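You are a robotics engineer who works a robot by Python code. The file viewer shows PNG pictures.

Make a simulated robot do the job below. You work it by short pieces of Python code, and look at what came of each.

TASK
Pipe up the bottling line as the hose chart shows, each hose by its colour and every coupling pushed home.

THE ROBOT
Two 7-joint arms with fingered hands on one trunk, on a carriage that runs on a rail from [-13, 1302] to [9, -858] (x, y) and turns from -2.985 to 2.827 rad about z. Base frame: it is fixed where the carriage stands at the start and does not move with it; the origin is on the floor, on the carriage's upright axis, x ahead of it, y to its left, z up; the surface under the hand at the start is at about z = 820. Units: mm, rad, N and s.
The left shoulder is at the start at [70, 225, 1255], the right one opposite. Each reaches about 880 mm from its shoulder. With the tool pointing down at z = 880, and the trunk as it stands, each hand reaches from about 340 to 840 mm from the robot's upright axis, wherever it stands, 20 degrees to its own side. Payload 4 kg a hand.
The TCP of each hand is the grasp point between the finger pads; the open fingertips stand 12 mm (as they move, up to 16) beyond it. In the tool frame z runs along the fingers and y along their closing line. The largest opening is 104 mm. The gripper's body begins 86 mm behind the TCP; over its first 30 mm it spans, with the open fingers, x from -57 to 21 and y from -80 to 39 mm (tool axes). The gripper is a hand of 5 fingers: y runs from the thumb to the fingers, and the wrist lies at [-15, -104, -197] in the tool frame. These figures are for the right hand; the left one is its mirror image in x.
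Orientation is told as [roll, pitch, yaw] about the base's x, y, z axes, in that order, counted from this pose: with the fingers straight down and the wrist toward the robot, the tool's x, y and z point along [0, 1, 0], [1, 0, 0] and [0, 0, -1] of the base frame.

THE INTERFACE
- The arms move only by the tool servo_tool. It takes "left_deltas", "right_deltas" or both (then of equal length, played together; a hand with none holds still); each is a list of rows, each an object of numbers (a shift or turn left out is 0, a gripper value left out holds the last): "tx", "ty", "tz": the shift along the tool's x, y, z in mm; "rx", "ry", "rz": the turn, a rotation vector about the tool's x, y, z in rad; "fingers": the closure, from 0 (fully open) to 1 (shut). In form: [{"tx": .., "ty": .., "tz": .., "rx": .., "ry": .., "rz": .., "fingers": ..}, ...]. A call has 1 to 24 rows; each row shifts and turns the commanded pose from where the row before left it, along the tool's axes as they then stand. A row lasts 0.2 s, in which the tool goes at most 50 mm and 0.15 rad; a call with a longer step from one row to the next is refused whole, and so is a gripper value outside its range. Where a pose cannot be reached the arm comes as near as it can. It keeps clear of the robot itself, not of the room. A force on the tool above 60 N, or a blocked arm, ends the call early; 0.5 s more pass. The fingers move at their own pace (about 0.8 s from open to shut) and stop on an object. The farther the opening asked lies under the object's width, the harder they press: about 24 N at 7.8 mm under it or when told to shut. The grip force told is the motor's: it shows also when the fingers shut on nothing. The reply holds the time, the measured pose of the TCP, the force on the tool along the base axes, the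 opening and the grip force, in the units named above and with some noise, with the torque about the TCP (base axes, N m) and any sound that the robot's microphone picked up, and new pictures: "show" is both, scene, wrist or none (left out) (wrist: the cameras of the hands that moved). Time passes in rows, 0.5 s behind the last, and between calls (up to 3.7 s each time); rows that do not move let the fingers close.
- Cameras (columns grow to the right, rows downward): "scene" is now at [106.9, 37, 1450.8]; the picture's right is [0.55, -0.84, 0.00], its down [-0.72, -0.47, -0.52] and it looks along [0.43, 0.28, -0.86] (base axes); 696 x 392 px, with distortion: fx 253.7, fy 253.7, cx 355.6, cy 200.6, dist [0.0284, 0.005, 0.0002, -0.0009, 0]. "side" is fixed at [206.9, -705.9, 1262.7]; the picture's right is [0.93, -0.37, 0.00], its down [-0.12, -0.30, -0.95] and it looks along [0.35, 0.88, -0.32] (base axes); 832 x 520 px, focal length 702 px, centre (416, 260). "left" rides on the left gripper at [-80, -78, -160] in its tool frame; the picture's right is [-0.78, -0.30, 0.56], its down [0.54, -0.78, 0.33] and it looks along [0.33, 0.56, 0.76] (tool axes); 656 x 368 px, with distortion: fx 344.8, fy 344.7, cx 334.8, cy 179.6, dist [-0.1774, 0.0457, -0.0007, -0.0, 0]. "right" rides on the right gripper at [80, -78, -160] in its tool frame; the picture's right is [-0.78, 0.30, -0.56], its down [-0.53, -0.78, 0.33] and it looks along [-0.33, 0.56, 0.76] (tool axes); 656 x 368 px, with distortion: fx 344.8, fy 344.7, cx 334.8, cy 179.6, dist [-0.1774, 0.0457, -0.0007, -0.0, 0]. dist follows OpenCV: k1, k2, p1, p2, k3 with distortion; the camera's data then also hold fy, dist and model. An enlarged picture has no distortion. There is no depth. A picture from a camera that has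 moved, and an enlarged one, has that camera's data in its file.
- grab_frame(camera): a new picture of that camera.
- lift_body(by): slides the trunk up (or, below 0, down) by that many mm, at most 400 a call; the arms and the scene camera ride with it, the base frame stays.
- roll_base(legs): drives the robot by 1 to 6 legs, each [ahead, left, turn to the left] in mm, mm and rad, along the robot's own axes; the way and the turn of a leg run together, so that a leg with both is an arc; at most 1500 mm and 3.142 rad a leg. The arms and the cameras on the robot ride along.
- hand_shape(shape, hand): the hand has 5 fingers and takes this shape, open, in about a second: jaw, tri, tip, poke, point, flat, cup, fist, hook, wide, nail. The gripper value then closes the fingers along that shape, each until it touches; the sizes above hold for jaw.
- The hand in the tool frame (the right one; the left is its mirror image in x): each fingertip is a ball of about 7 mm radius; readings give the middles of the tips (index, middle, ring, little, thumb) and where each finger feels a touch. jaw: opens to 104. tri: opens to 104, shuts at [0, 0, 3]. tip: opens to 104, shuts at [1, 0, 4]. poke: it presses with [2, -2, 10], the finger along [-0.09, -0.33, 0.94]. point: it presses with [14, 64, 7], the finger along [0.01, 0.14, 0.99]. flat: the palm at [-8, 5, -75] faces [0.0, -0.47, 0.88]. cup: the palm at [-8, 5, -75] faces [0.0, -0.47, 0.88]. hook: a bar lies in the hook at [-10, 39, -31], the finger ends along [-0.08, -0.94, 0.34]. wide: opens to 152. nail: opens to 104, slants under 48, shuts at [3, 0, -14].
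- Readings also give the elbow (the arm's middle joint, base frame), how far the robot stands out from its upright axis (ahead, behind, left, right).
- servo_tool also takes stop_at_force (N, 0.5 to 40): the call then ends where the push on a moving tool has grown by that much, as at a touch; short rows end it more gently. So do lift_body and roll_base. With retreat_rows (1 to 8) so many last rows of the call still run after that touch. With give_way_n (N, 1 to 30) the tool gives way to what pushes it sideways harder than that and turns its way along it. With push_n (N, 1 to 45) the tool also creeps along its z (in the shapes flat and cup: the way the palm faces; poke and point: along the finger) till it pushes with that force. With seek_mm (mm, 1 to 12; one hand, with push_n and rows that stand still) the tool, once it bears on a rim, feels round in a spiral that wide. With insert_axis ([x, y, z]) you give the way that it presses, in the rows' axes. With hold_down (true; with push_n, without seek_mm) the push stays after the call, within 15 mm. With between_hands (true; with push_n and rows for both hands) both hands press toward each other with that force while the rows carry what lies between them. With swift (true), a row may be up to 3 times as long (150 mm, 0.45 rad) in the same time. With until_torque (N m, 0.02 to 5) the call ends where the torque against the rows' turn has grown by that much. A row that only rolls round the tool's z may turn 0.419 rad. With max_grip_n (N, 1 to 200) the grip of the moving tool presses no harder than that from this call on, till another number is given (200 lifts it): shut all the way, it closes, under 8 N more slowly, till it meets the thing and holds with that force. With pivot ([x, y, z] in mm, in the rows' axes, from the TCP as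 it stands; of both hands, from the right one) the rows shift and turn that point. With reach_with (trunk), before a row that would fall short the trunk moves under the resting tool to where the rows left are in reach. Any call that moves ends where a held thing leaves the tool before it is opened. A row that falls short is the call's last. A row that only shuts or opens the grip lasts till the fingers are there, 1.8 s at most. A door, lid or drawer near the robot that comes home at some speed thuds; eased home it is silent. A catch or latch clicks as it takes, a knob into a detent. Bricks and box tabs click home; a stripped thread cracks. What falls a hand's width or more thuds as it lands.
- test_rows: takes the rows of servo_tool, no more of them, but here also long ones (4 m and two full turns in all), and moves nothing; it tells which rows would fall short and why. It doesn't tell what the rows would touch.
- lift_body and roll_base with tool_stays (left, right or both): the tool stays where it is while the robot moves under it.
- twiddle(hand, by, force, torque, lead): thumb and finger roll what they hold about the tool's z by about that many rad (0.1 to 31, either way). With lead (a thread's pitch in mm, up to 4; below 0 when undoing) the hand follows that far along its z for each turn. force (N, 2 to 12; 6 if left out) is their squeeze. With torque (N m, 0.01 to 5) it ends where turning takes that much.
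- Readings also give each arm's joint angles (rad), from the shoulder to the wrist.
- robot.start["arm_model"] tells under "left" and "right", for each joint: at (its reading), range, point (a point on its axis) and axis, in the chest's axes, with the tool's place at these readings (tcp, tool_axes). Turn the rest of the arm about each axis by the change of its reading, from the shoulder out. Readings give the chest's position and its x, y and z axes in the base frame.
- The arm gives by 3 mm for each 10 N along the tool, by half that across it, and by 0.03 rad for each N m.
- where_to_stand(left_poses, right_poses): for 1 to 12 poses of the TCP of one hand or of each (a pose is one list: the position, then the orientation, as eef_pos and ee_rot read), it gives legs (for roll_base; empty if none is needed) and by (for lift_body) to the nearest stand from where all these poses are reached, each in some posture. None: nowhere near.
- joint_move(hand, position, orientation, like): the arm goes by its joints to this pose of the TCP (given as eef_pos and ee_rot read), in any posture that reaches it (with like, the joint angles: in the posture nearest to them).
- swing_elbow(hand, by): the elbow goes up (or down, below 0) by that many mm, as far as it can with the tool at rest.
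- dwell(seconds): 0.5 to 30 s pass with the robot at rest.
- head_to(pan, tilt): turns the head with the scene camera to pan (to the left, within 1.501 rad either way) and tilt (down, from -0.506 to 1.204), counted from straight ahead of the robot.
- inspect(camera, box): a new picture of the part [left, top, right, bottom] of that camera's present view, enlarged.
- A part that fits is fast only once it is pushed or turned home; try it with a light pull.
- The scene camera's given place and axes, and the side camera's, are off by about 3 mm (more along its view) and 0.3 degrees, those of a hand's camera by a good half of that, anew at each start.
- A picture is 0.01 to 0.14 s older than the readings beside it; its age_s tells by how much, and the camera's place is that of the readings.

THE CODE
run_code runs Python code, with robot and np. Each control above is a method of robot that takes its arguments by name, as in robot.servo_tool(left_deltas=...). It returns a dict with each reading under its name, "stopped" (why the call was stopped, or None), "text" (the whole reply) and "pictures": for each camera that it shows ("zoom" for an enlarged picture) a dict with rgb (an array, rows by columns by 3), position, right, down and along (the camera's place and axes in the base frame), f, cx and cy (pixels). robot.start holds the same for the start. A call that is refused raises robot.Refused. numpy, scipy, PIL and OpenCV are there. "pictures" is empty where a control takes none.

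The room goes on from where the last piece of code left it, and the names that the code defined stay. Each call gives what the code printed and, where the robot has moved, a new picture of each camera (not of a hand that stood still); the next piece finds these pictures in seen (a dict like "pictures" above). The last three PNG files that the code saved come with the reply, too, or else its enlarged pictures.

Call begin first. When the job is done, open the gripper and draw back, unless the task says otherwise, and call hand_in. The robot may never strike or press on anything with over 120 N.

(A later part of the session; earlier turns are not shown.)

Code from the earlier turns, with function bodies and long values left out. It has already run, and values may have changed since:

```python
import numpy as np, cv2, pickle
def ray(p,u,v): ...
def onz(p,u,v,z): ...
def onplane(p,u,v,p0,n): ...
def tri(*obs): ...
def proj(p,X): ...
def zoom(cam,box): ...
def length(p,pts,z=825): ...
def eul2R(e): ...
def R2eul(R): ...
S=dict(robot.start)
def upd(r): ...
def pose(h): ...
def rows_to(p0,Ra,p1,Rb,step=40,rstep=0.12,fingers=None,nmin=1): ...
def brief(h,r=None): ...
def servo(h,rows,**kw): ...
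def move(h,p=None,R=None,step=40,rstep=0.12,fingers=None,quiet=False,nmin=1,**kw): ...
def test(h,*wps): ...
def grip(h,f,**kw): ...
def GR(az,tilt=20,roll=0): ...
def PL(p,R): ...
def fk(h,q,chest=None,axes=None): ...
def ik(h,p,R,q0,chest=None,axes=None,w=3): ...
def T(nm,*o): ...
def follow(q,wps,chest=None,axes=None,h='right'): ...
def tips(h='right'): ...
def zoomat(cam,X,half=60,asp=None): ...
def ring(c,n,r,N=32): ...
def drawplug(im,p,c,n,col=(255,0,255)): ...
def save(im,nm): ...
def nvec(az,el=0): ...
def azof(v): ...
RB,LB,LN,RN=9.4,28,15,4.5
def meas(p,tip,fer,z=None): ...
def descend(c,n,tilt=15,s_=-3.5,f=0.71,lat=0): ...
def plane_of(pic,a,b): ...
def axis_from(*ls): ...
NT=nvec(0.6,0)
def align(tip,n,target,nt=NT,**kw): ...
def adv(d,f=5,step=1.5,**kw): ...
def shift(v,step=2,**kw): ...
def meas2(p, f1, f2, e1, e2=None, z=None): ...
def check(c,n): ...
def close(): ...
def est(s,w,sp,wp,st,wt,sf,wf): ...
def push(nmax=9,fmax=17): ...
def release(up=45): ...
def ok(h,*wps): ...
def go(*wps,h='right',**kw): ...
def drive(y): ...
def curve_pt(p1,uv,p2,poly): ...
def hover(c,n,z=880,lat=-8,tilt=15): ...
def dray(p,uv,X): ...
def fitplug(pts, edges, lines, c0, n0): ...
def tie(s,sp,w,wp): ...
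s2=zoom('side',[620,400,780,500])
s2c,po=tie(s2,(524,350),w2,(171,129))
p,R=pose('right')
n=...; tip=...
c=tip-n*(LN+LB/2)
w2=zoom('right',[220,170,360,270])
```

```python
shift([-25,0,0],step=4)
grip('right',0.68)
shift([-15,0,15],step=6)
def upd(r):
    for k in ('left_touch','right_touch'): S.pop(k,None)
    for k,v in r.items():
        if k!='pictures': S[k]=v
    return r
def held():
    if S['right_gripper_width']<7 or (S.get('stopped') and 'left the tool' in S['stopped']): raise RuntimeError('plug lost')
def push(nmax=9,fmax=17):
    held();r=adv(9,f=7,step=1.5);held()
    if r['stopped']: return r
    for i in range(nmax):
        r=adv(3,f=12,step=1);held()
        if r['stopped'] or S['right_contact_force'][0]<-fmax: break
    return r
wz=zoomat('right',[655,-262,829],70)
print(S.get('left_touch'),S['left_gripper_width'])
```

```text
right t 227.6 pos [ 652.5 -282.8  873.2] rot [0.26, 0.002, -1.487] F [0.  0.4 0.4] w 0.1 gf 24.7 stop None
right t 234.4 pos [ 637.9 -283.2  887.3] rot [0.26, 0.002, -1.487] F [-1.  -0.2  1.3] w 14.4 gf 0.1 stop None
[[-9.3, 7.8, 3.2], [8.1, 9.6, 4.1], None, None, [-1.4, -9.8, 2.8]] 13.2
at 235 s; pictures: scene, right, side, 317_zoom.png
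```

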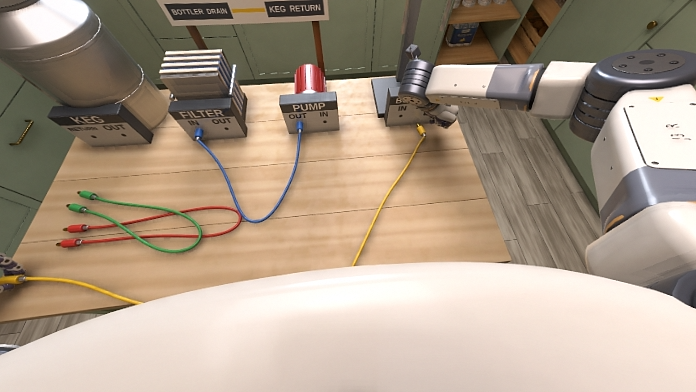

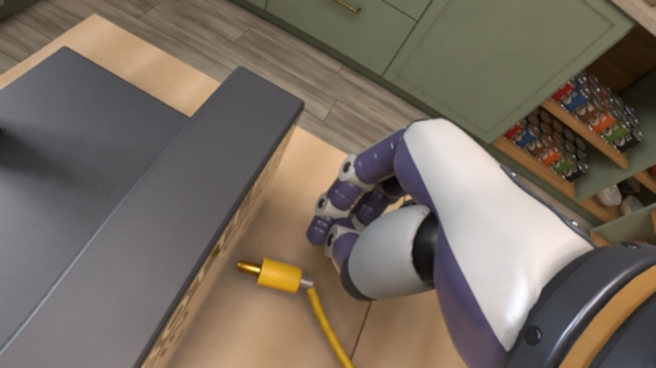

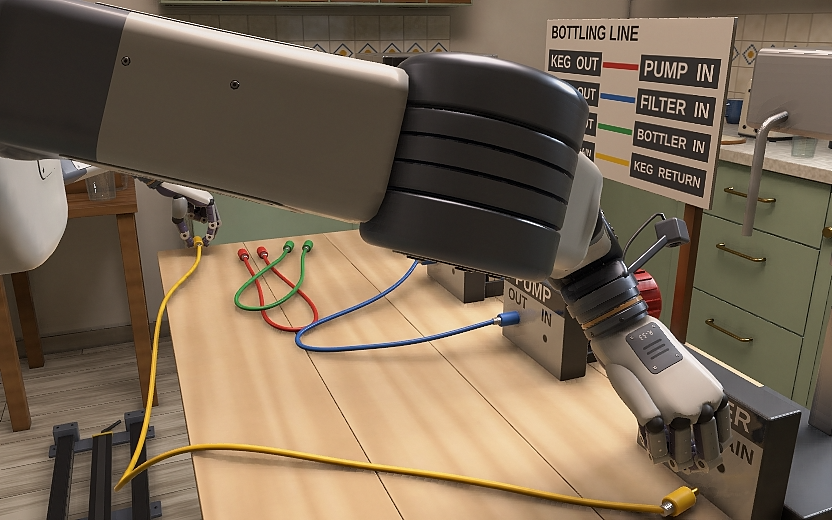

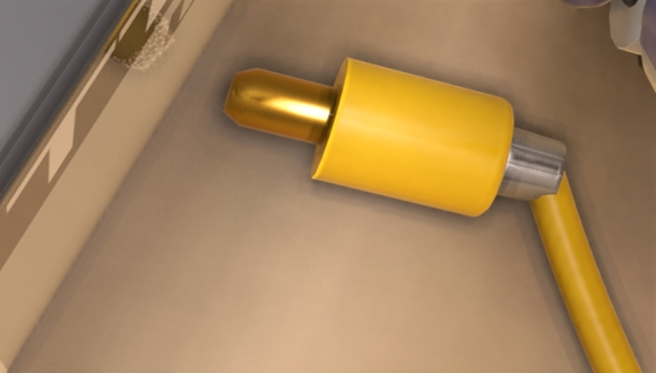

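```python
c,n=meas2(wz,(348,58),(312,177),(505,98),(470,215))
print(S['right_fingertips'])
shift([-30,0,30],step=10)
grip('right',0.0);brief('right');print(S['right_fingertips'])
r=upd(robot.hand_shape(shape='tri',hand='right'));print(S['right_fingertips'])
grip('right',0.69);brief('right');print(S['right_fingertips'])
```

```text
az [np.float64(14.1), np.float64(13.8)] c [ 647.3  -272.21  829.  ]
[[7.3, 0.5, -3.3], [-10.2, -3.7, -9.2], [-25.1, -6.6, -54.9], [-35.2, -8.0, -61.6], [0.2, 10.0, -7.9]]
right t 238.3 pos [ 608.1 -282.3  918. ] rot [0.26, 0.002, -1.487] F [ 0.6 -0.3 -0.5] w 14.4 gf 0.1 stop None
right t 243.5 pos [ 608.2 -282.4  917.8] rot [0.26, 0.002, -1.487] F [0.3 0.1 0.1] w 94.9 gf 0.0 stop None
[[9.5, 57.9, 2.4], [-8.6, 58.7, 4.3], [-25.1, -6.6, -54.9], [-35.2, -8.0, -61.6], [0.0, -59.5, 1.3]]
[[9.5, 57.9, 2.4], [-8.6, 58.7, 4.3], [-25.1, -6.6, -54.9], [-35.2, -8.0, -61.6], [0.0, -59.5, 1.3]]
right t 246.3 pos [ 608.2 -282.4  917.8] rot [0.26, 0.002, -1.487] F [-0.2 -0.1  0.1] w 29.7 gf 0.1 stop None
[[8.6, 20.3, 4.0], [-9.1, 21.3, 2.6], [-25.0, -7.3, -55.6], [-36.6, -7.7, -63.1], [1.4, -18.3, 1.8]]
at 246 s; pictures: scene, right, side
```

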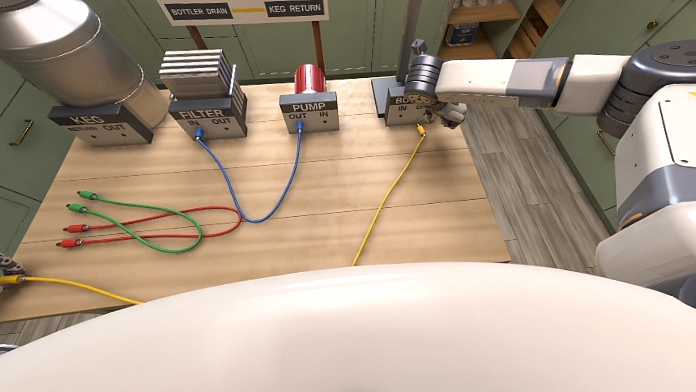

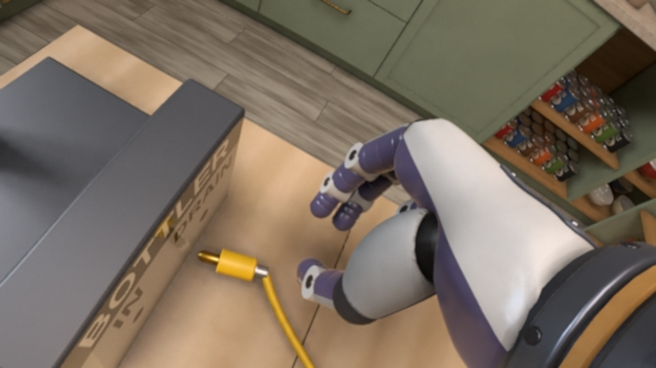

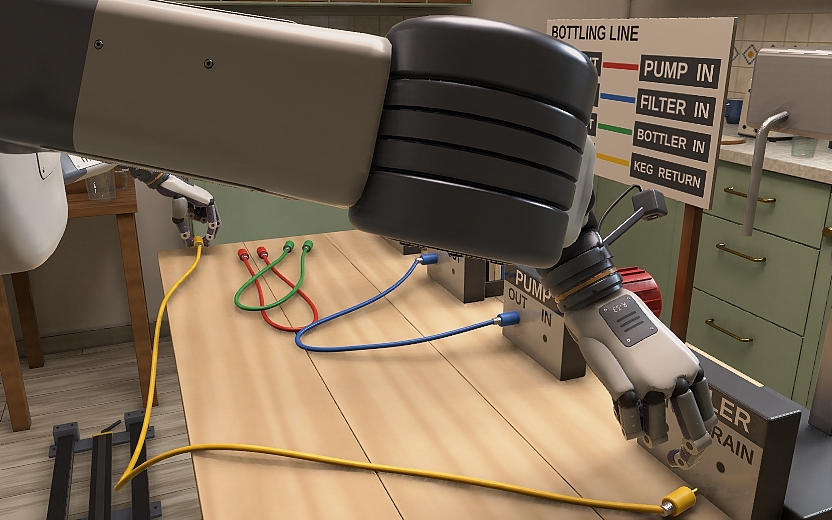

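```python
def descend(c,n,tilt=10,s_=-3.3,f=0.70,lat=0):
    R=GR(azof(n),tilt);zt=826.5+8.5*np.sin(np.radians(tilt))+4*np.cos(np.radians(tilt))
    p=c+n*s_+lat*R[:,1]
    ok('right',([p[0],p[1],zt+28],R),([p[0],p[1],zt],R))
    move('right',[p[0],p[1],zt+28],R,fingers=f,step=25,quiet=True)
    r=move('right',[p[0],p[1],zt+12],R,step=8,quiet=True,stop_at_force=4)
    if r['stopped']: raise RuntimeError('touched early')
    r=move('right',[p[0],p[1],zt],R,step=3,stop_at_force=5)
    print('target',p[:2],zt,S.get('right_touch'));return r
descend(c,n)
wz=check(c,n)
```

```text
right t 252.8 pos [ 645.  -273.4  833.8] rot [0.177, -0.005, -1.329] F [-1.5 -0.8  4.1] w 31.3 gf 0.0 stop None
target [ 644.09 -273.01] 831.9152405222177 [None, [-12.0, 18.7, 10.8], None, None, None]
tips along [  6.61 -10.48  -1.8 ] z [831.49 829.95 831.06]
at 253 s; pictures: scene, right, side, a.png
```

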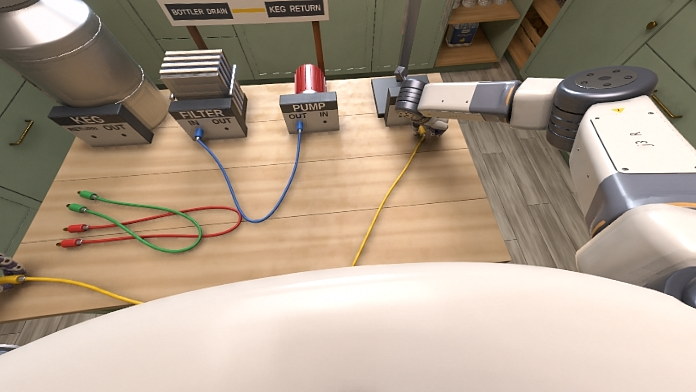

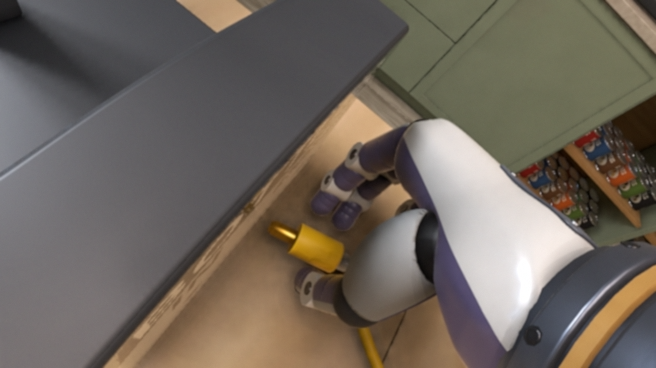

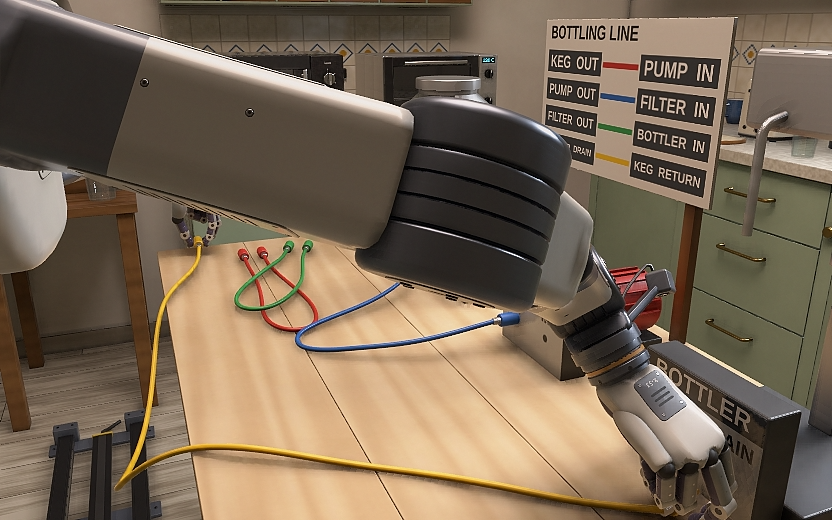

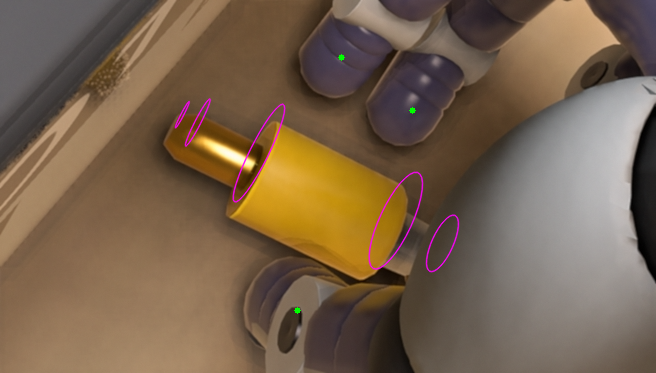

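```python
def close(F=14):
    grip('right',1.0,max_grip_n=7);grip('right',1.0,max_grip_n=F);brief('right');print(S.get('right_touch'),S['right_fingertips']);held()
close()
p,R=pose('right')
move('right',p+[-8,0,20],R,step=10);held()
move('right',[618,-281,871],GR(0.6,10),step=12);held();print(S.get('right_touch'),S['right_fingertips'])
s2=zoom('side',[620,400,780,500])
w2=zoom('right',[200,150,360,270])
```

```text
right t 257.4 pos [ 645.4 -273.4  832.8] rot [0.179, 0.001, -1.328] F [ 0.3 -1.1  3. ] w 16.2 gf 13.7 stop None
[[8.6, 7.8, 5.9], [-9.1, 8.2, 5.0], None, None, [-1.0, -11.1, 2.6]] [[8.2, 13.2, 3.7], [-7.6, 12.2, 2.5], [-25.4, -6.9, -61.6], [-36.1, -6.8, -67.4], [0.1, -15.9, 1.4]]
right t 258.7 pos [ 638.8 -274.9  852.4] rot [0.18, 0.002, -1.33] F [-0.1 -1.5 -0.5] w 14.8 gf 9.9 stop None
right t 259.9 pos [ 617.  -281.   871.8] rot [0.175, 0.0, -1.558] F [ 0.4 -0.7  0. ] w 15.0 gf 9.7 stop None
[[7.7, 8.0, 5.2], [-9.0, 6.9, 3.7], None, None, [-0.4, -10.8, 2.3]] [[7.8, 12.6, 3.8], [-9.2, 11.8, 4.4], [-24.6, -4.7, -65.3], [-37.0, -4.8, -70.3], [-0.6, -17.4, 3.8]]
at 260 s; pictures: scene, right, side, 334_zoom.png, 335_zoom.png
```

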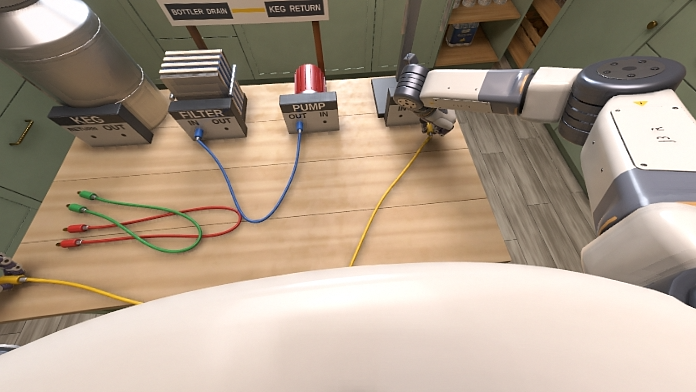

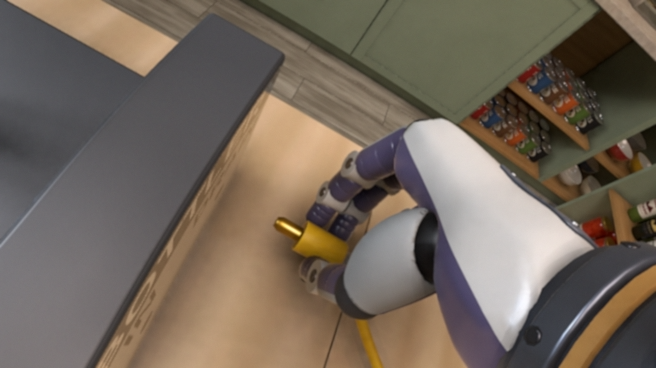

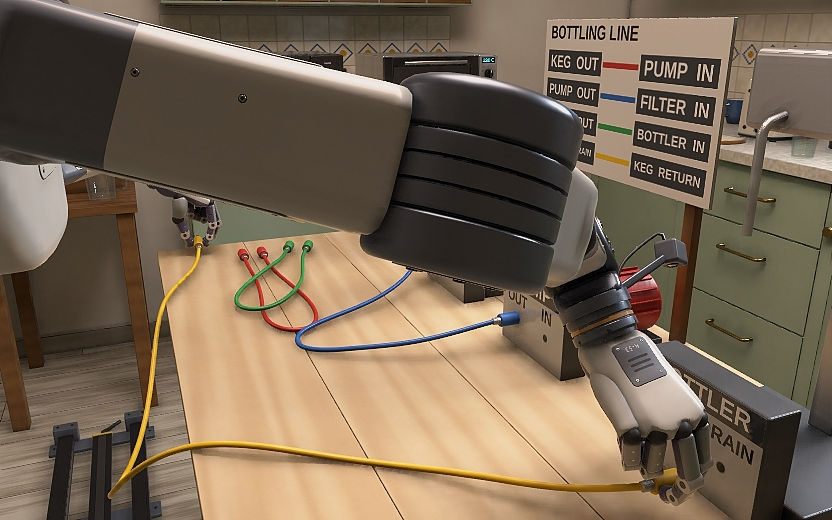

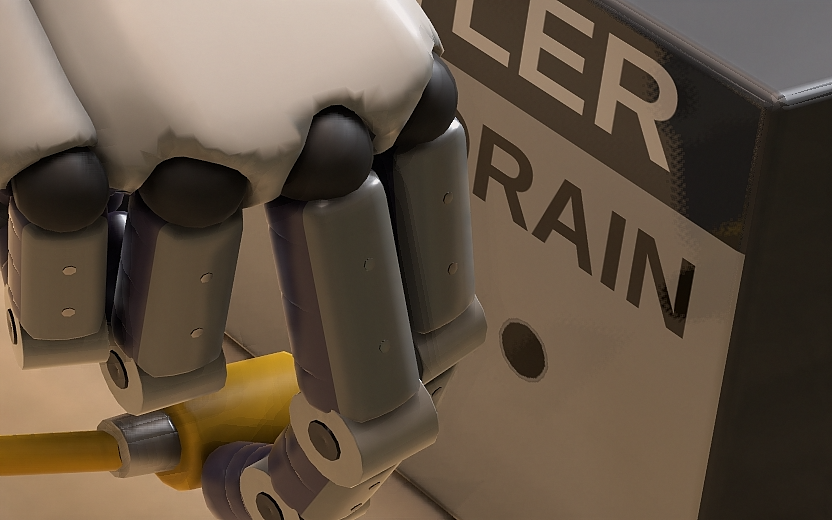

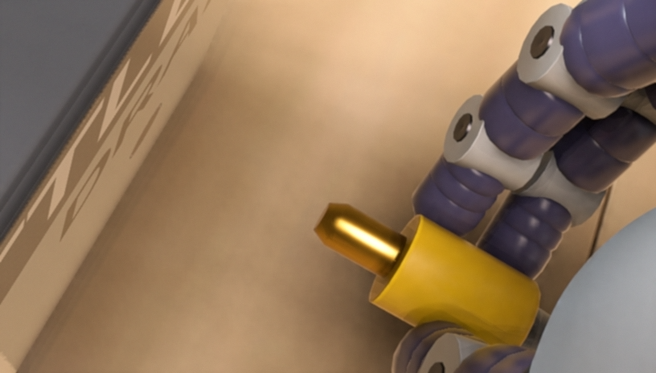

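```python
s2c,po=tie(s2,(524,350),w2,(145,131))
p,R=pose('right')
tip,n=fitplug([(w2,(322,219),0),(s2c,(114,446),51.8)],[(s2c,(228,364),RB),(s2c,(285,351),RB),(s2c,(192,489),RB),(w2,(418,216),RB),(w2,(532,281),RB),(w2,(370,298),RB),(w2,(412,325),RB)],[(s2c,(160,440))],p+[33,0,-6],NT)
print(R.T@(tip-p),po-tip)
c=tip-n*(LN+LB/2)
save(drawplug(w2['rgb'].copy(),w2,c,n),'a.png');save(drawplug(s2['rgb'].copy(),s2c,c,n),'b.png')
```

```text
shift [-2.29  1.7  -0.95] port [ 682.05 -281.25  863.85]
fit [ 645.95 -281.83  864.94   -3.92    0.27] res [-0.9  -0.49  0.32  0.82 -0.65  0.11  0.07  0.17 -0.11 -0.48  0.21 -0.92 -0.56 -0.36]
[27.3  1.2 11.8] [36.09  0.58 -1.09]
at 260 s; pictures: a.png, b.png
```

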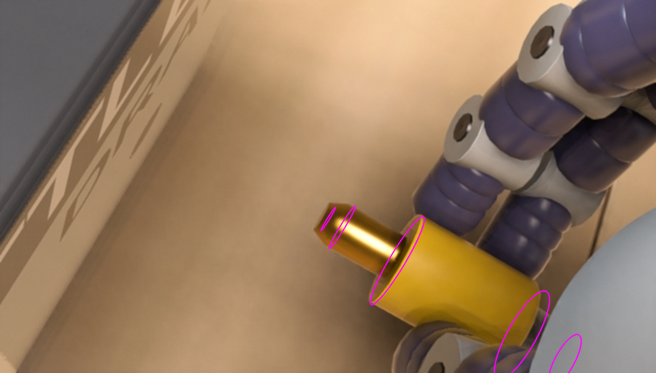

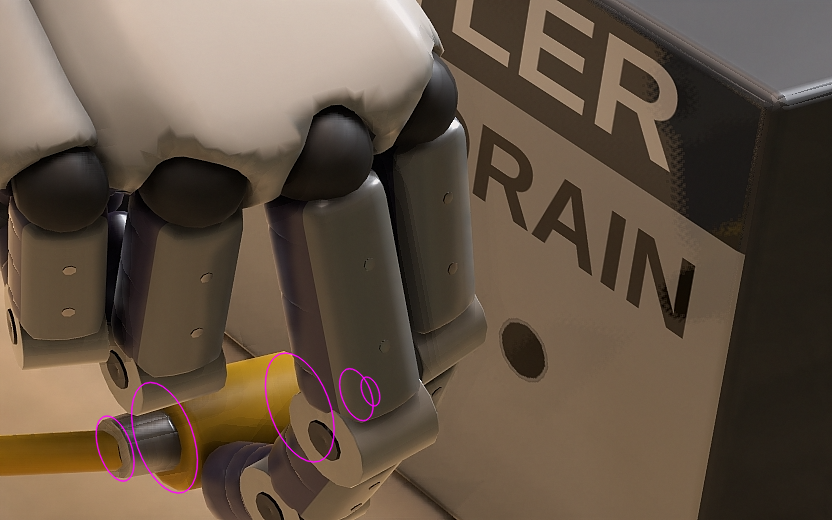

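```python
sb=zoom('side',[440,280,560,355])
PO=onz(sb,530,259.5,864.5);print(PO)
for L in (26,28,34,35,36,37,38): print(L,proj(sb,PO-L*NT))
im=sb['rgb'].copy()
for L,r_ in ((0,9.4),(27,9.4),(36,5.5)):
    cv2.polylines(im,[np.round(proj(sb,ring(PO-L*NT,NT,r_))*16).astype(np.int32)],True,(255,0,255),1,cv2.LINE_AA,4)
save(cv2.resize(im[180:360,320:620],None,fx=3,fy=3,interpolation=cv2.INTER_CUBIC),'a.png')
```

```text
[681.68 105.4  864.5 ]
26 [419.06 278.35]
28 [410.44 279.82]
34 [384.5  284.23]
35 [380.17 284.96]
36 [375.83 285.7 ]
37 [371.49 286.44]
38 [367.15 287.18]
at 264 s; pictures: a.png
```

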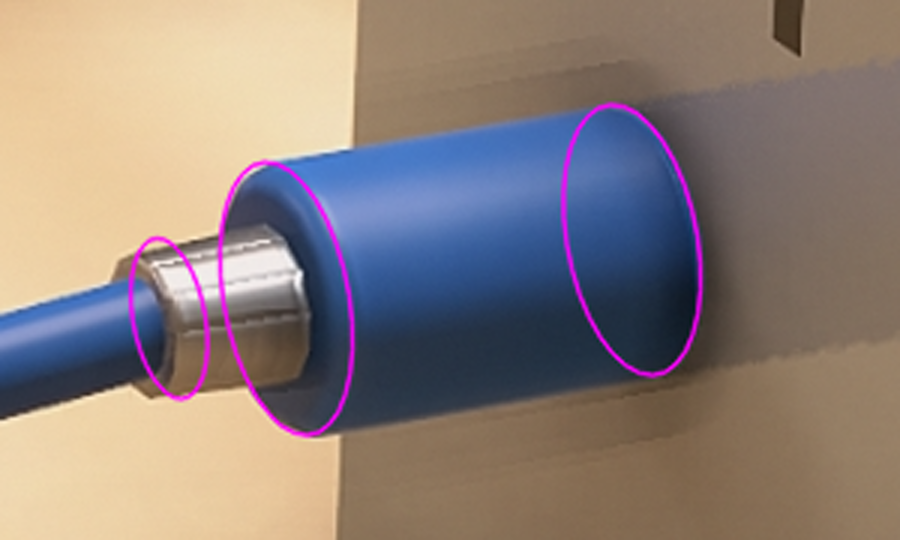

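```python
tip,n=fitplug([(w2,(322,219),0),(s2c,(114,446),53)],[(s2c,(228,364),RB),(s2c,(285,351),RB),(s2c,(192,489),RB),(w2,(418,216),RB),(w2,(532,281),RB),(w2,(370,298),RB),(w2,(412,325),RB)],[(s2c,(160,440))],p+[33,0,-6],NT)
print(R.T@(tip-p),po-tip)
align(tip,n,po-16*NT,step=8);held()
s2=zoom('side',[620,400,780,500])
w2=zoom('right',[220,170,360,270]);print(S.get('right_touch'))
```

```text
fit [ 646.38 -281.76  864.88   -3.52   -0.1 ] res [-0.48 -0.43  0.24  0.43 -0.43 -0.04  0.05  0.15 -0.09 -0.5  -0.03 -0.91 -0.46 -0.38]
[27.71  1.13 11.93] [35.67  0.51 -1.02]
right t 267.6 pos [ 637.3 -282.2  867.3] rot [0.17, -0.001, -1.489] F [-0.1  0.5 -0.9] w 15.2 gf 9.9 stop None
[[7.6, 8.0, 5.4], [-8.1, 7.4, 4.0], None, None, [-1.9, -12.0, 2.9]]
at 268 s; pictures: scene, right, side, 339_zoom.png, 340_zoom.png
```

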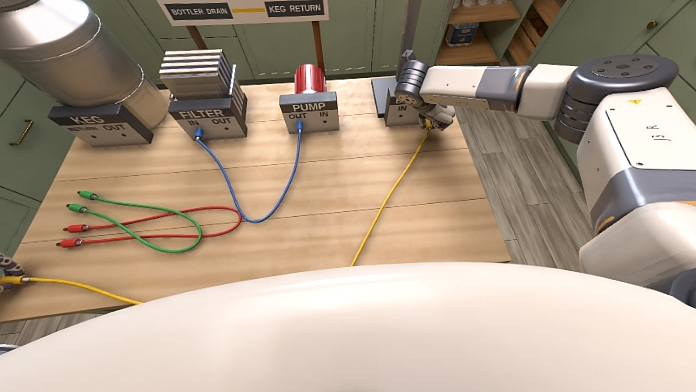

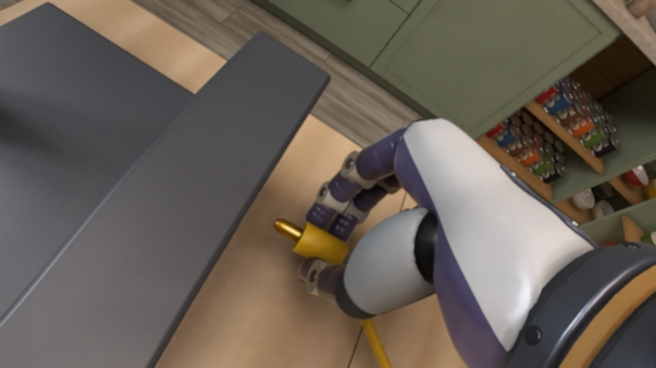

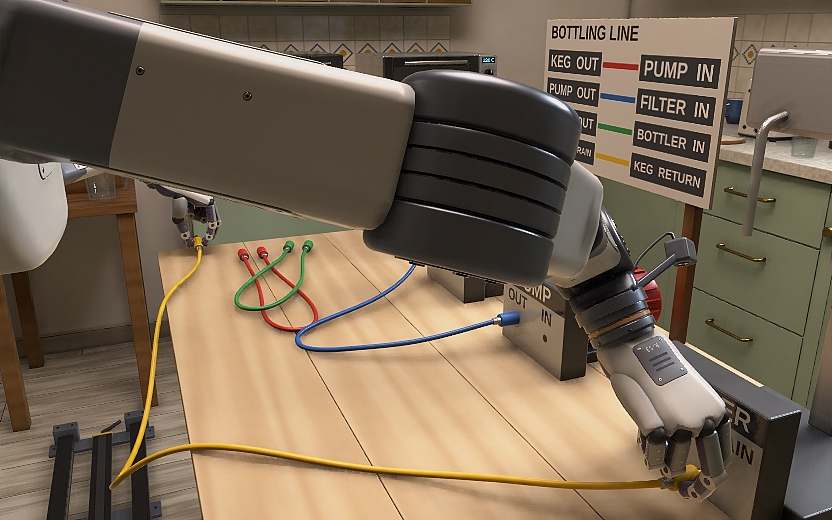

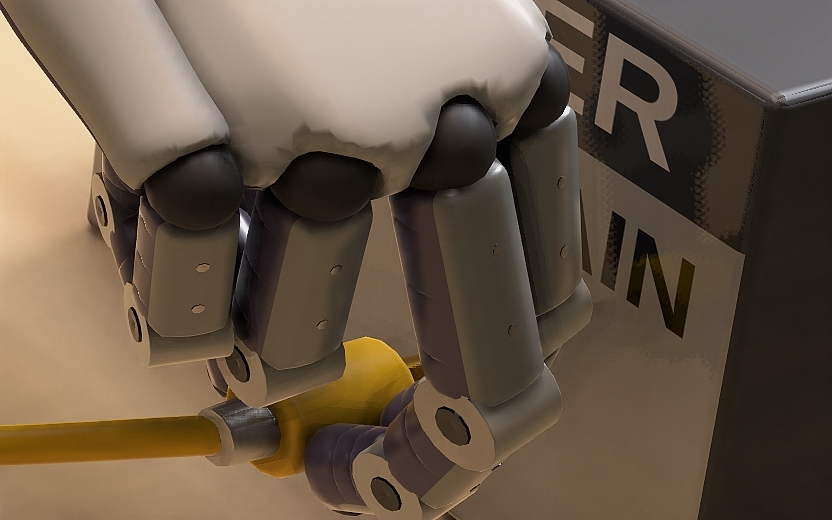

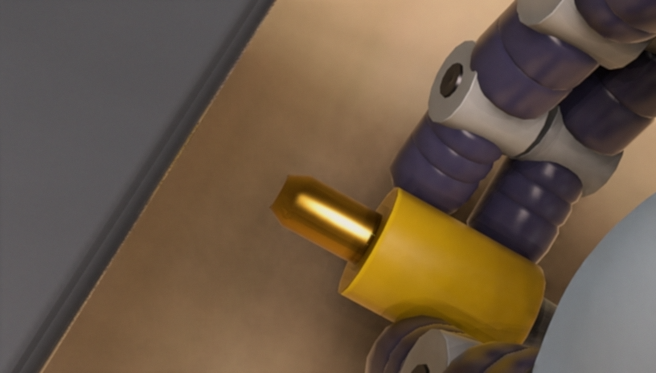

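```python
s2c2=dict(s2);s2c2['position']=s2c['position']
print(proj(s2c2,po-69*NT),proj(w2,po-16*NT),proj(w2,po-31*NT))
adv(11,f=3,step=3);held()
r=adv(10,f=5,step=1.2);held()
s3=zoom('side',[620,400,780,500])
w3=zoom('right',[220,170,360,270])
```

```text
[220.99 438.51] [304.12 180.01] [387.25 228.83]
STOPPED stopped in row 1 (left hand): the held thing left the tool; the commanded pose is now the measured one
right t 272.5 pos [ 637.2 -282.1  867.3] rot [0.172, -0.001, -1.489] F [-0.2 -0.5 -0.4] w 14.6 gf 9.9 stop stopped in row 1 (left hand): the held thing left the tool; the commanded pose is now the measured one
['right_moment: [0.02, 0.0, 0.0]'] [[7.8, 8.1, 4.9], [-9.0, 6.6, 3.1], None, None, [-0.6, -11.3, 3.3]]
Traceback (most recent call last):
  File "code64", line 4, in <module>
    adv(11,f=3,step=3);held()
                       ~~~~^^
  File "code57", line 11, in held
    if S['right_gripper_width']<7 or (S.get('stopped') and 'left the tool' in S['stopped']): raise RuntimeError('plug lost')
                                                                                             ^^^^^^^^^^^^^^^^^^^^^^^^^^^^^^^
RuntimeError: plug lost
at 273 s; pictures: scene, left, side
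```

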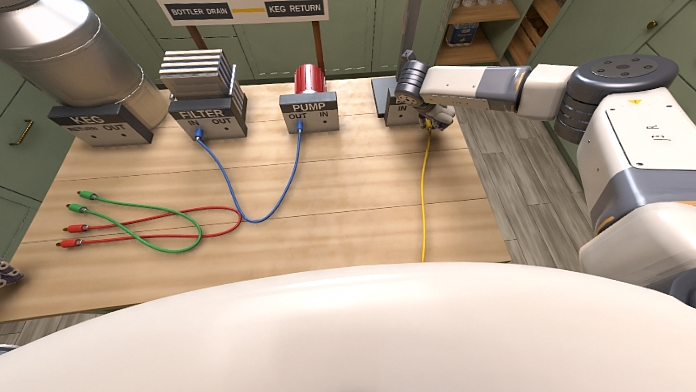

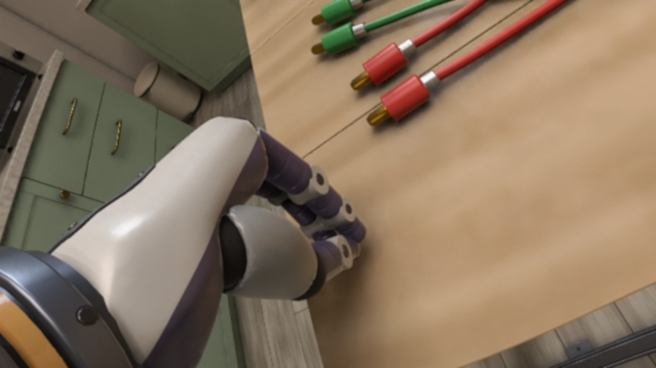

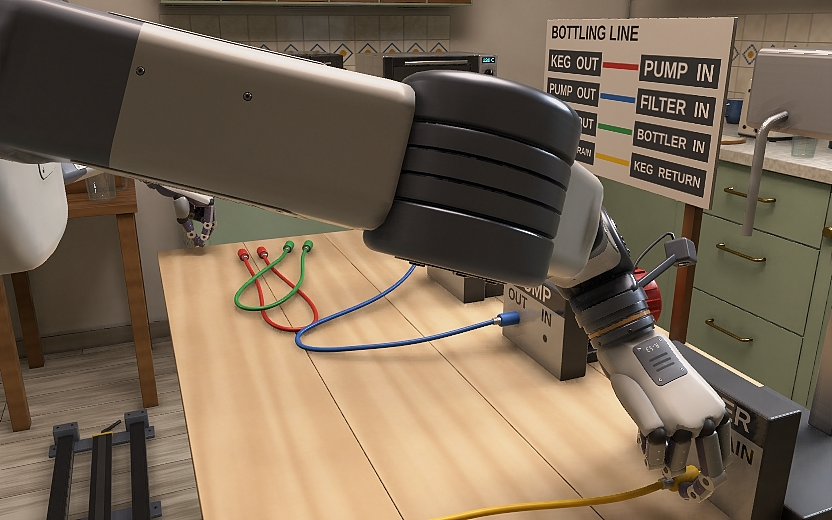

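```python
def held():
    if S['right_gripper_width']<7 or (S.get('stopped') and 'right hand): the held thing left' in S['stopped']): raise RuntimeError('plug lost')
shift(10*NT+[0,-2.5,1.8],step=6);held()
r=adv(13,f=3,step=1.6);held()
x=pose('right')[0][0]
if x>655.8:
    r=adv(7,f=7,step=1.4);held()
else:
    shift(-32*NT,step=10)
s3=zoom('side',[620,400,780,500])
w3=zoom('right',[200,150,360,270])
```

```text
right t 277.2 pos [ 647.  -283.7  870.4] rot [0.17, 0.0, -1.489] F [-1.4  1.1 -1.4] w 15.1 gf 9.9 stop None
STOPPED stopped in row 9 (right hand): the force on the tool changed by as much as was asked; the commanded pose now lies on the row's line, as far along as the tool got
right t 280.0 pos [ 657.8 -283.3  871.3] rot [0.172, 0.004, -1.489] F [-1.5  0.6 -0.9] w 14.4 gf 13.6 stop stopped in row 9 (right hand): the force on the tool changed by as much as was asked; the commanded pose now lies on the row's line, as far along as the tool got
['right_moment: [0.0, 0.0, 0.03]'] [[7.9, 7.4, 3.3], [-9.1, 6.0, 1.7], None, None, [-1.1, -13.1, 3.0]]
right t 281.5 pos [ 663.3 -283.1  870.3] rot [0.169, 0.0, -1.49] F [-5.7  0.2 -0.4] w 14.7 gf 13.6 stop None
['right_moment: [0.02, 0.01, -0.02]'] [[8.5, 6.5, 3.9], [-9.6, 7.1, 2.8], None, None, [-2.3, -11.9, 3.3]]
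at 281 s; pictures: scene, right, side, 347_zoom.png, 348_zoom.png
```

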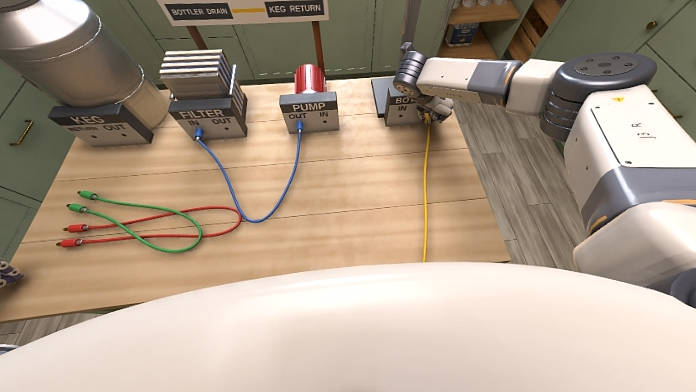

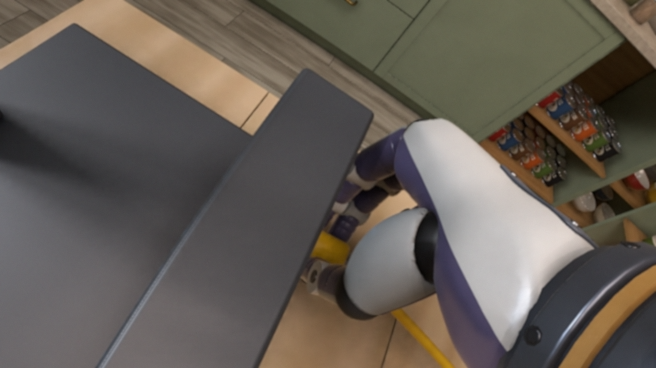

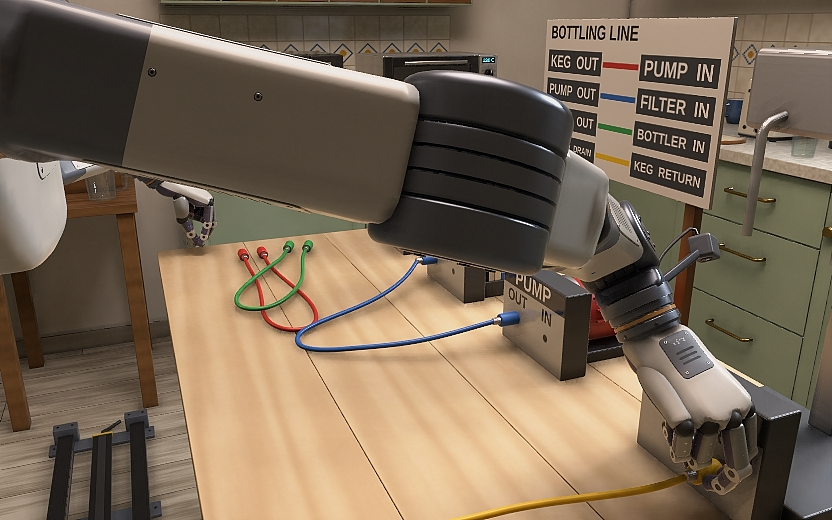

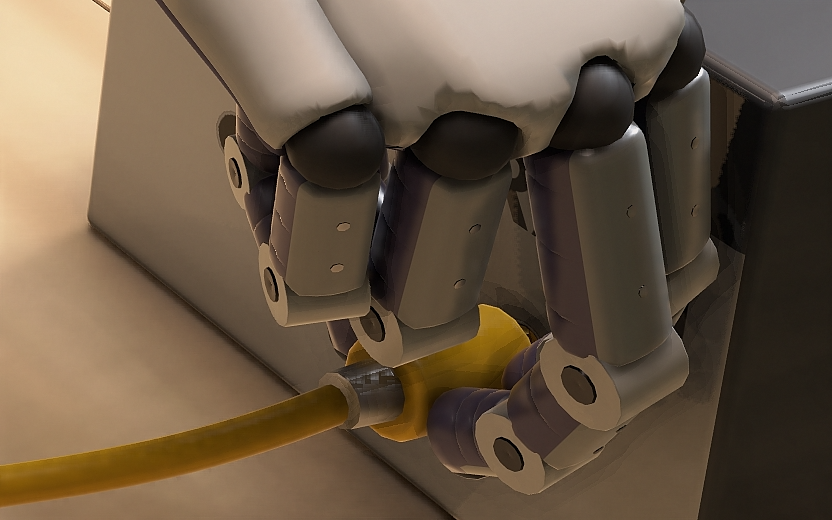

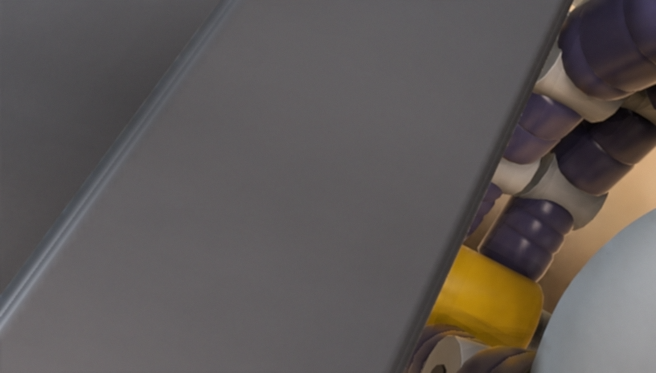

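```python
grip('right',1.0,max_grip_n=24);held()
for i in range(6):
    r=adv(3,f=12,step=1);held()
    if r['stopped'] or S['right_contact_force'][0]<-17: break
s3=zoom('side',[620,400,780,500])
print(proj(s3,onplane(s3,524,350,po,NT)-38*NT))
```

```text
right t 283.0 pos [ 664.4 -282.8  871.5] rot [0.169, 0.0, -1.492] F [-11.6   0.   -0.3] w 11.8 gf 23.9 stop None
['right_moment: [0.02, 0.03, -0.07]'] [[9.1, 6.2, 4.8], [-9.7, 5.1, 3.5], None, None, [-2.5, -12.8, 3.4]]
right t 283.8 pos [ 666.1 -283.6  872.2] rot [0.169, 0.002, -1.49] F [-13.8   1.3   0.6] w 12.2 gf 23.7 stop None
['right_moment: [0.0, -0.02, 0.0]'] [[7.1, 6.8, 4.4], [-9.8, 6.5, 2.9], None, None, [-3.9, -12.0, 3.0]]
right t 284.9 pos [ 667.7 -283.8  871.8] rot [0.166, 0.002, -1.493] F [-15.7   0.1   0.9] w 10.8 gf 24.1 stop None
['right_moment: [0.02, 0.03, -0.05]'] [[6.8, 5.7, 3.7], [-8.2, 6.0, 4.1], None, None, [-3.5, -12.2, 3.5]]
right t 285.8 pos [ 667.4 -283.7  870.9] rot [0.163, 0.0, -1.497] F [-20.2   0.4   3.2] w 10.9 gf 23.6 stop None
['right_moment: [-0.01, 0.0, -0.15]'] [[7.3, 5.9, 3.9], [-7.4, 6.2, 4.5], None, None, [-6.3, -12.0, 3.3]]
[359.17 398.19]
at 286 s; pictures: scene, right, side, 355_zoom.png
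```

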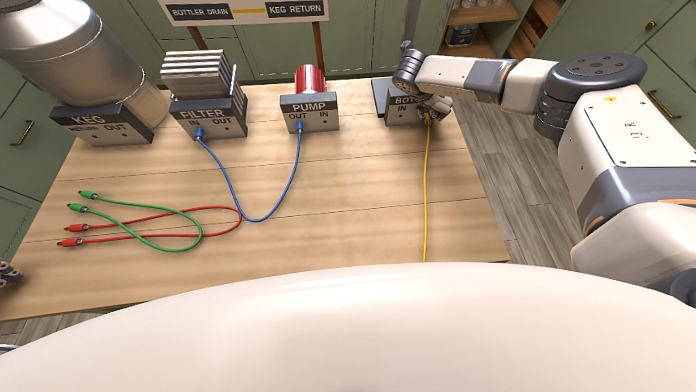

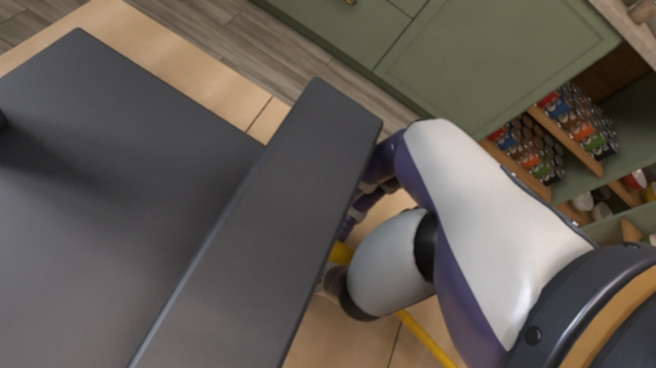

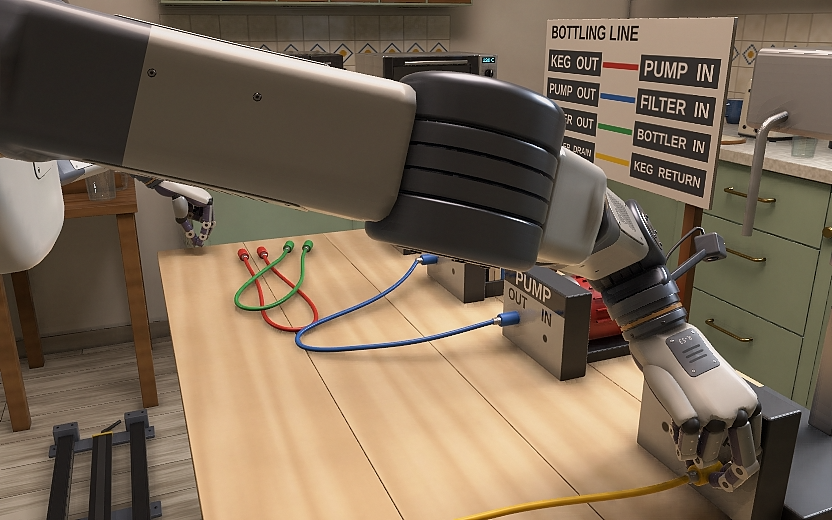

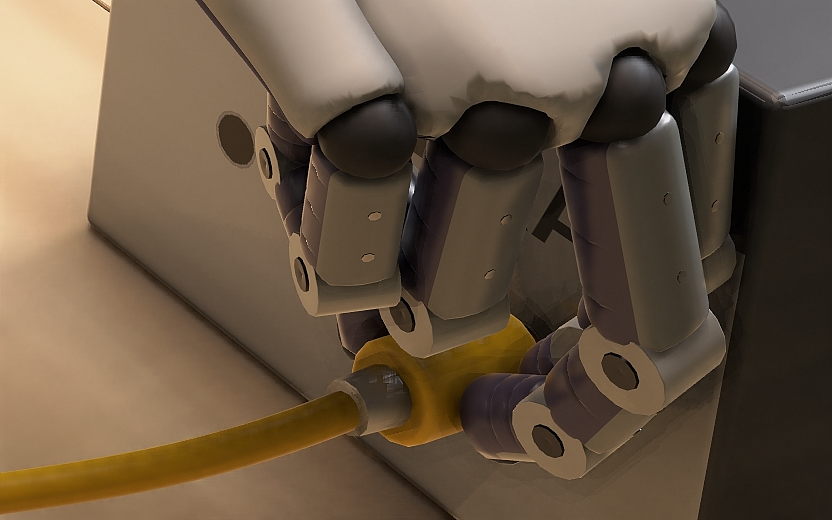

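```python
shift(-8*NT)
grip('right',0.72)
move('right',[659.5,-282,869],GR(0.6,16),step=4)
s3=zoom('side',[620,400,780,500]);w3=zoom('right',[220,170,360,270])
```

```text
right t 286.9 pos [ 667.2 -283.1  870.1] rot [0.171, 0.002, -1.493] F [-6.9  0.6  2. ] w 10.8 gf 23.8 stop None
right t 290.3 pos [ 664.3 -283.1  868.6] rot [0.278, 0.001, -1.557] F [0.5 0.3 0.6] w 30.8 gf 0.1 stop None
OFF by 4.940647730814209 time_s: 290.3
left_eef_pos: [291.9, 721.8, 848.8]
left_ee_rot: [-0.004, -0.004, 0.041]
left_contact_force: [-0.7, -0.1, -0.2]
left_moment: [-0.02, 0.03, 0.03]
left_gripper_width: 0.0
left_gripper_force: 14.7
left_shape: tri
left_fingertips: [[-8.0, 3.7, 4.8], [8.2, 2.8, 3.4], [25.6, -4.4, -65.0], [37.2, -6.3, -69.8], [-1.3, -2.0, 2.1]]
left_joint angles: [-0.414, 0.799, 0.916, 1.23, 1.304, -1.192,
at 290 s; pictures: scene, right, side, 360_zoom.png, 361_zoom.png
```

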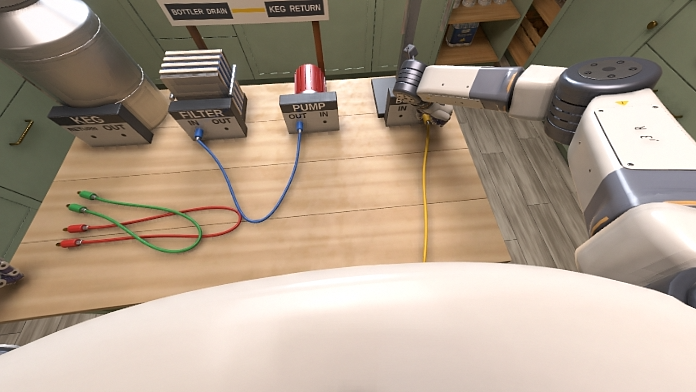

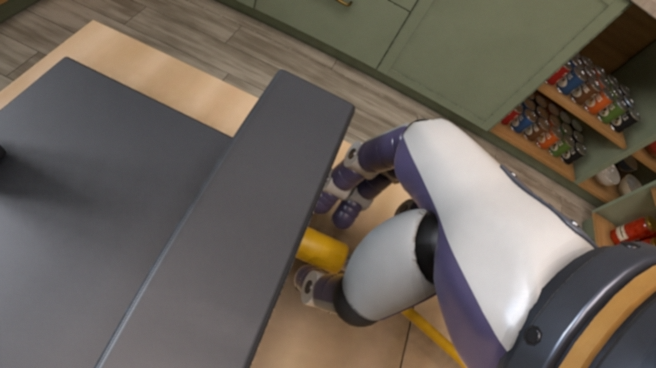

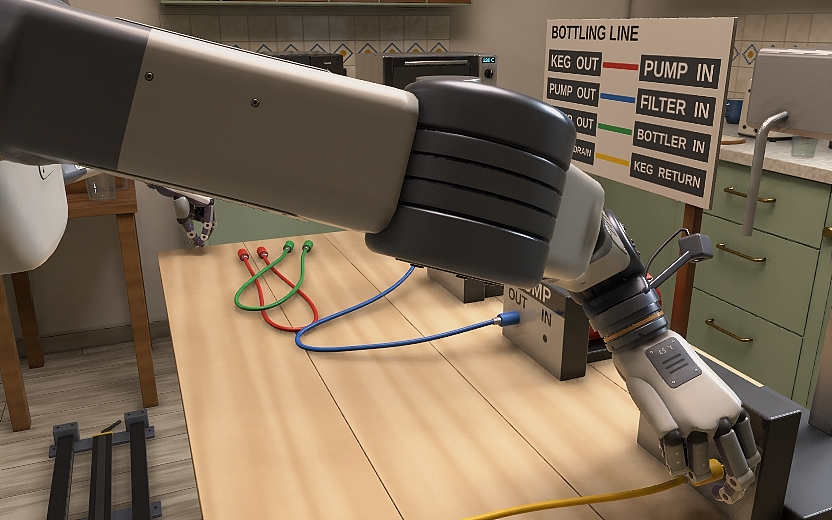

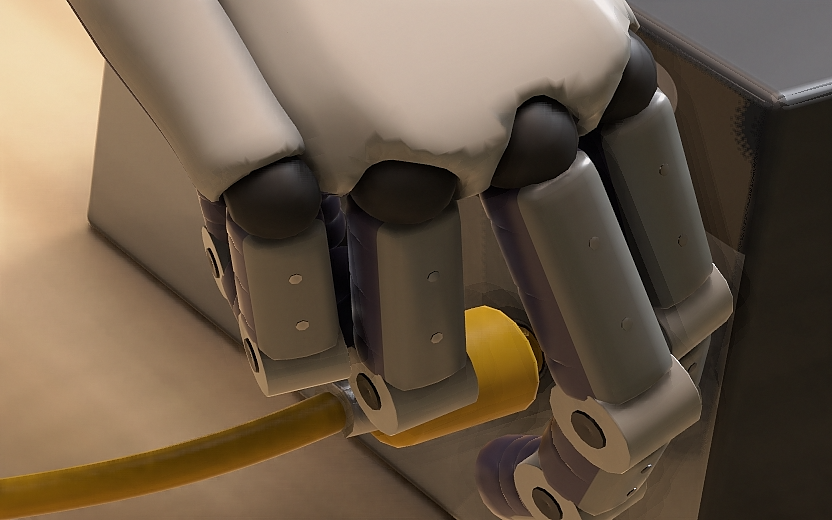

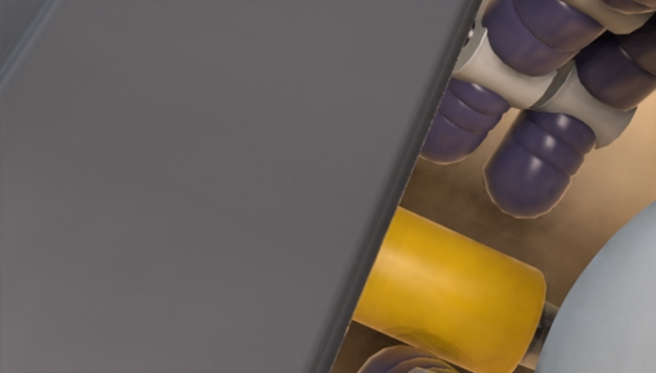

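```python
shift([-4.3,1.8,0])
close(24)
for i in range(6):
    r=adv(3,f=12,step=1);held()
    if r['stopped'] or S['right_contact_force'][0]<-17: break
s3=zoom('side',[620,400,780,500])
```

```text
right t 291.1 pos [ 657.1 -281.   868.9] rot [0.276, 0.001, -1.557] F [ 0.6  0.  -0.4] w 30.5 gf 0.1 stop None
right t 293.3 pos [ 657.4 -280.7  869.1] rot [0.276, 0.001, -1.556] F [1.5 0.7 0.8] w 11.0 gf 23.7 stop None
[[9.3, 8.3, 4.4], [-10.2, 8.2, 3.2], None, None, [-0.9, -11.4, 3.0]] [[9.4, 11.7, 4.4], [-10.7, 12.1, 4.0], [-24.6, -4.7, -62.9], [-37.9, -6.0, -69.9], [-0.2, -15.8, 2.9]]
right t 294.2 pos [ 659.8 -281.1  868.5] rot [0.273, 0.002, -1.558] F [-3.2  0.4  0.6] w 10.8 gf 24.1 stop None
['right_moment: [0.03, 0.0, 0.02]'] [[8.7, 7.1, 4.9], [-9.9, 8.1, 2.7], None, None, [-0.8, -11.1, 2.7]]
right t 295.2 pos [ 660.1 -282.3  868.7] rot [0.276, -0.001, -1.56] F [-8.6 -0.2  2.2] w 10.7 gf 23.4 stop None
['right_moment: [0.02, 0.05, -0.06]'] [[7.8, 7.1, 5.4], [-9.9, 8.1, 3.3], None, None, [-2.5, -11.4, 2.6]]
right t 296.0 pos [ 661.1 -284.   869.7] rot [0.273, -0.001, -1.559] F [-11.2  -0.6   2.6] w 10.2 gf 23.7 stop None
['right_moment: [0.04, 0.02, -0.06]'] [[7.8, 7.3, 4.9], [-8.7, 7.4, 2.6], None, None, [-3.9, -10.9, 3.3]]
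right t 297.0 pos [ 663.  -283.5  868.3] rot [0.272, -0.001, -1.561] F [-17.5  -1.1   3. ] w 10.7 gf 24.8 stop None
['right_moment: [0.01, 0.03, -0.06]'] [[6.8, 6.7, 4.6], [-8.5, 8.5, 2.8], None, None, [-3.4, -10.5, 2.3]]
at 297 s; pictures: scene, right, side, 370_zoom.png
```

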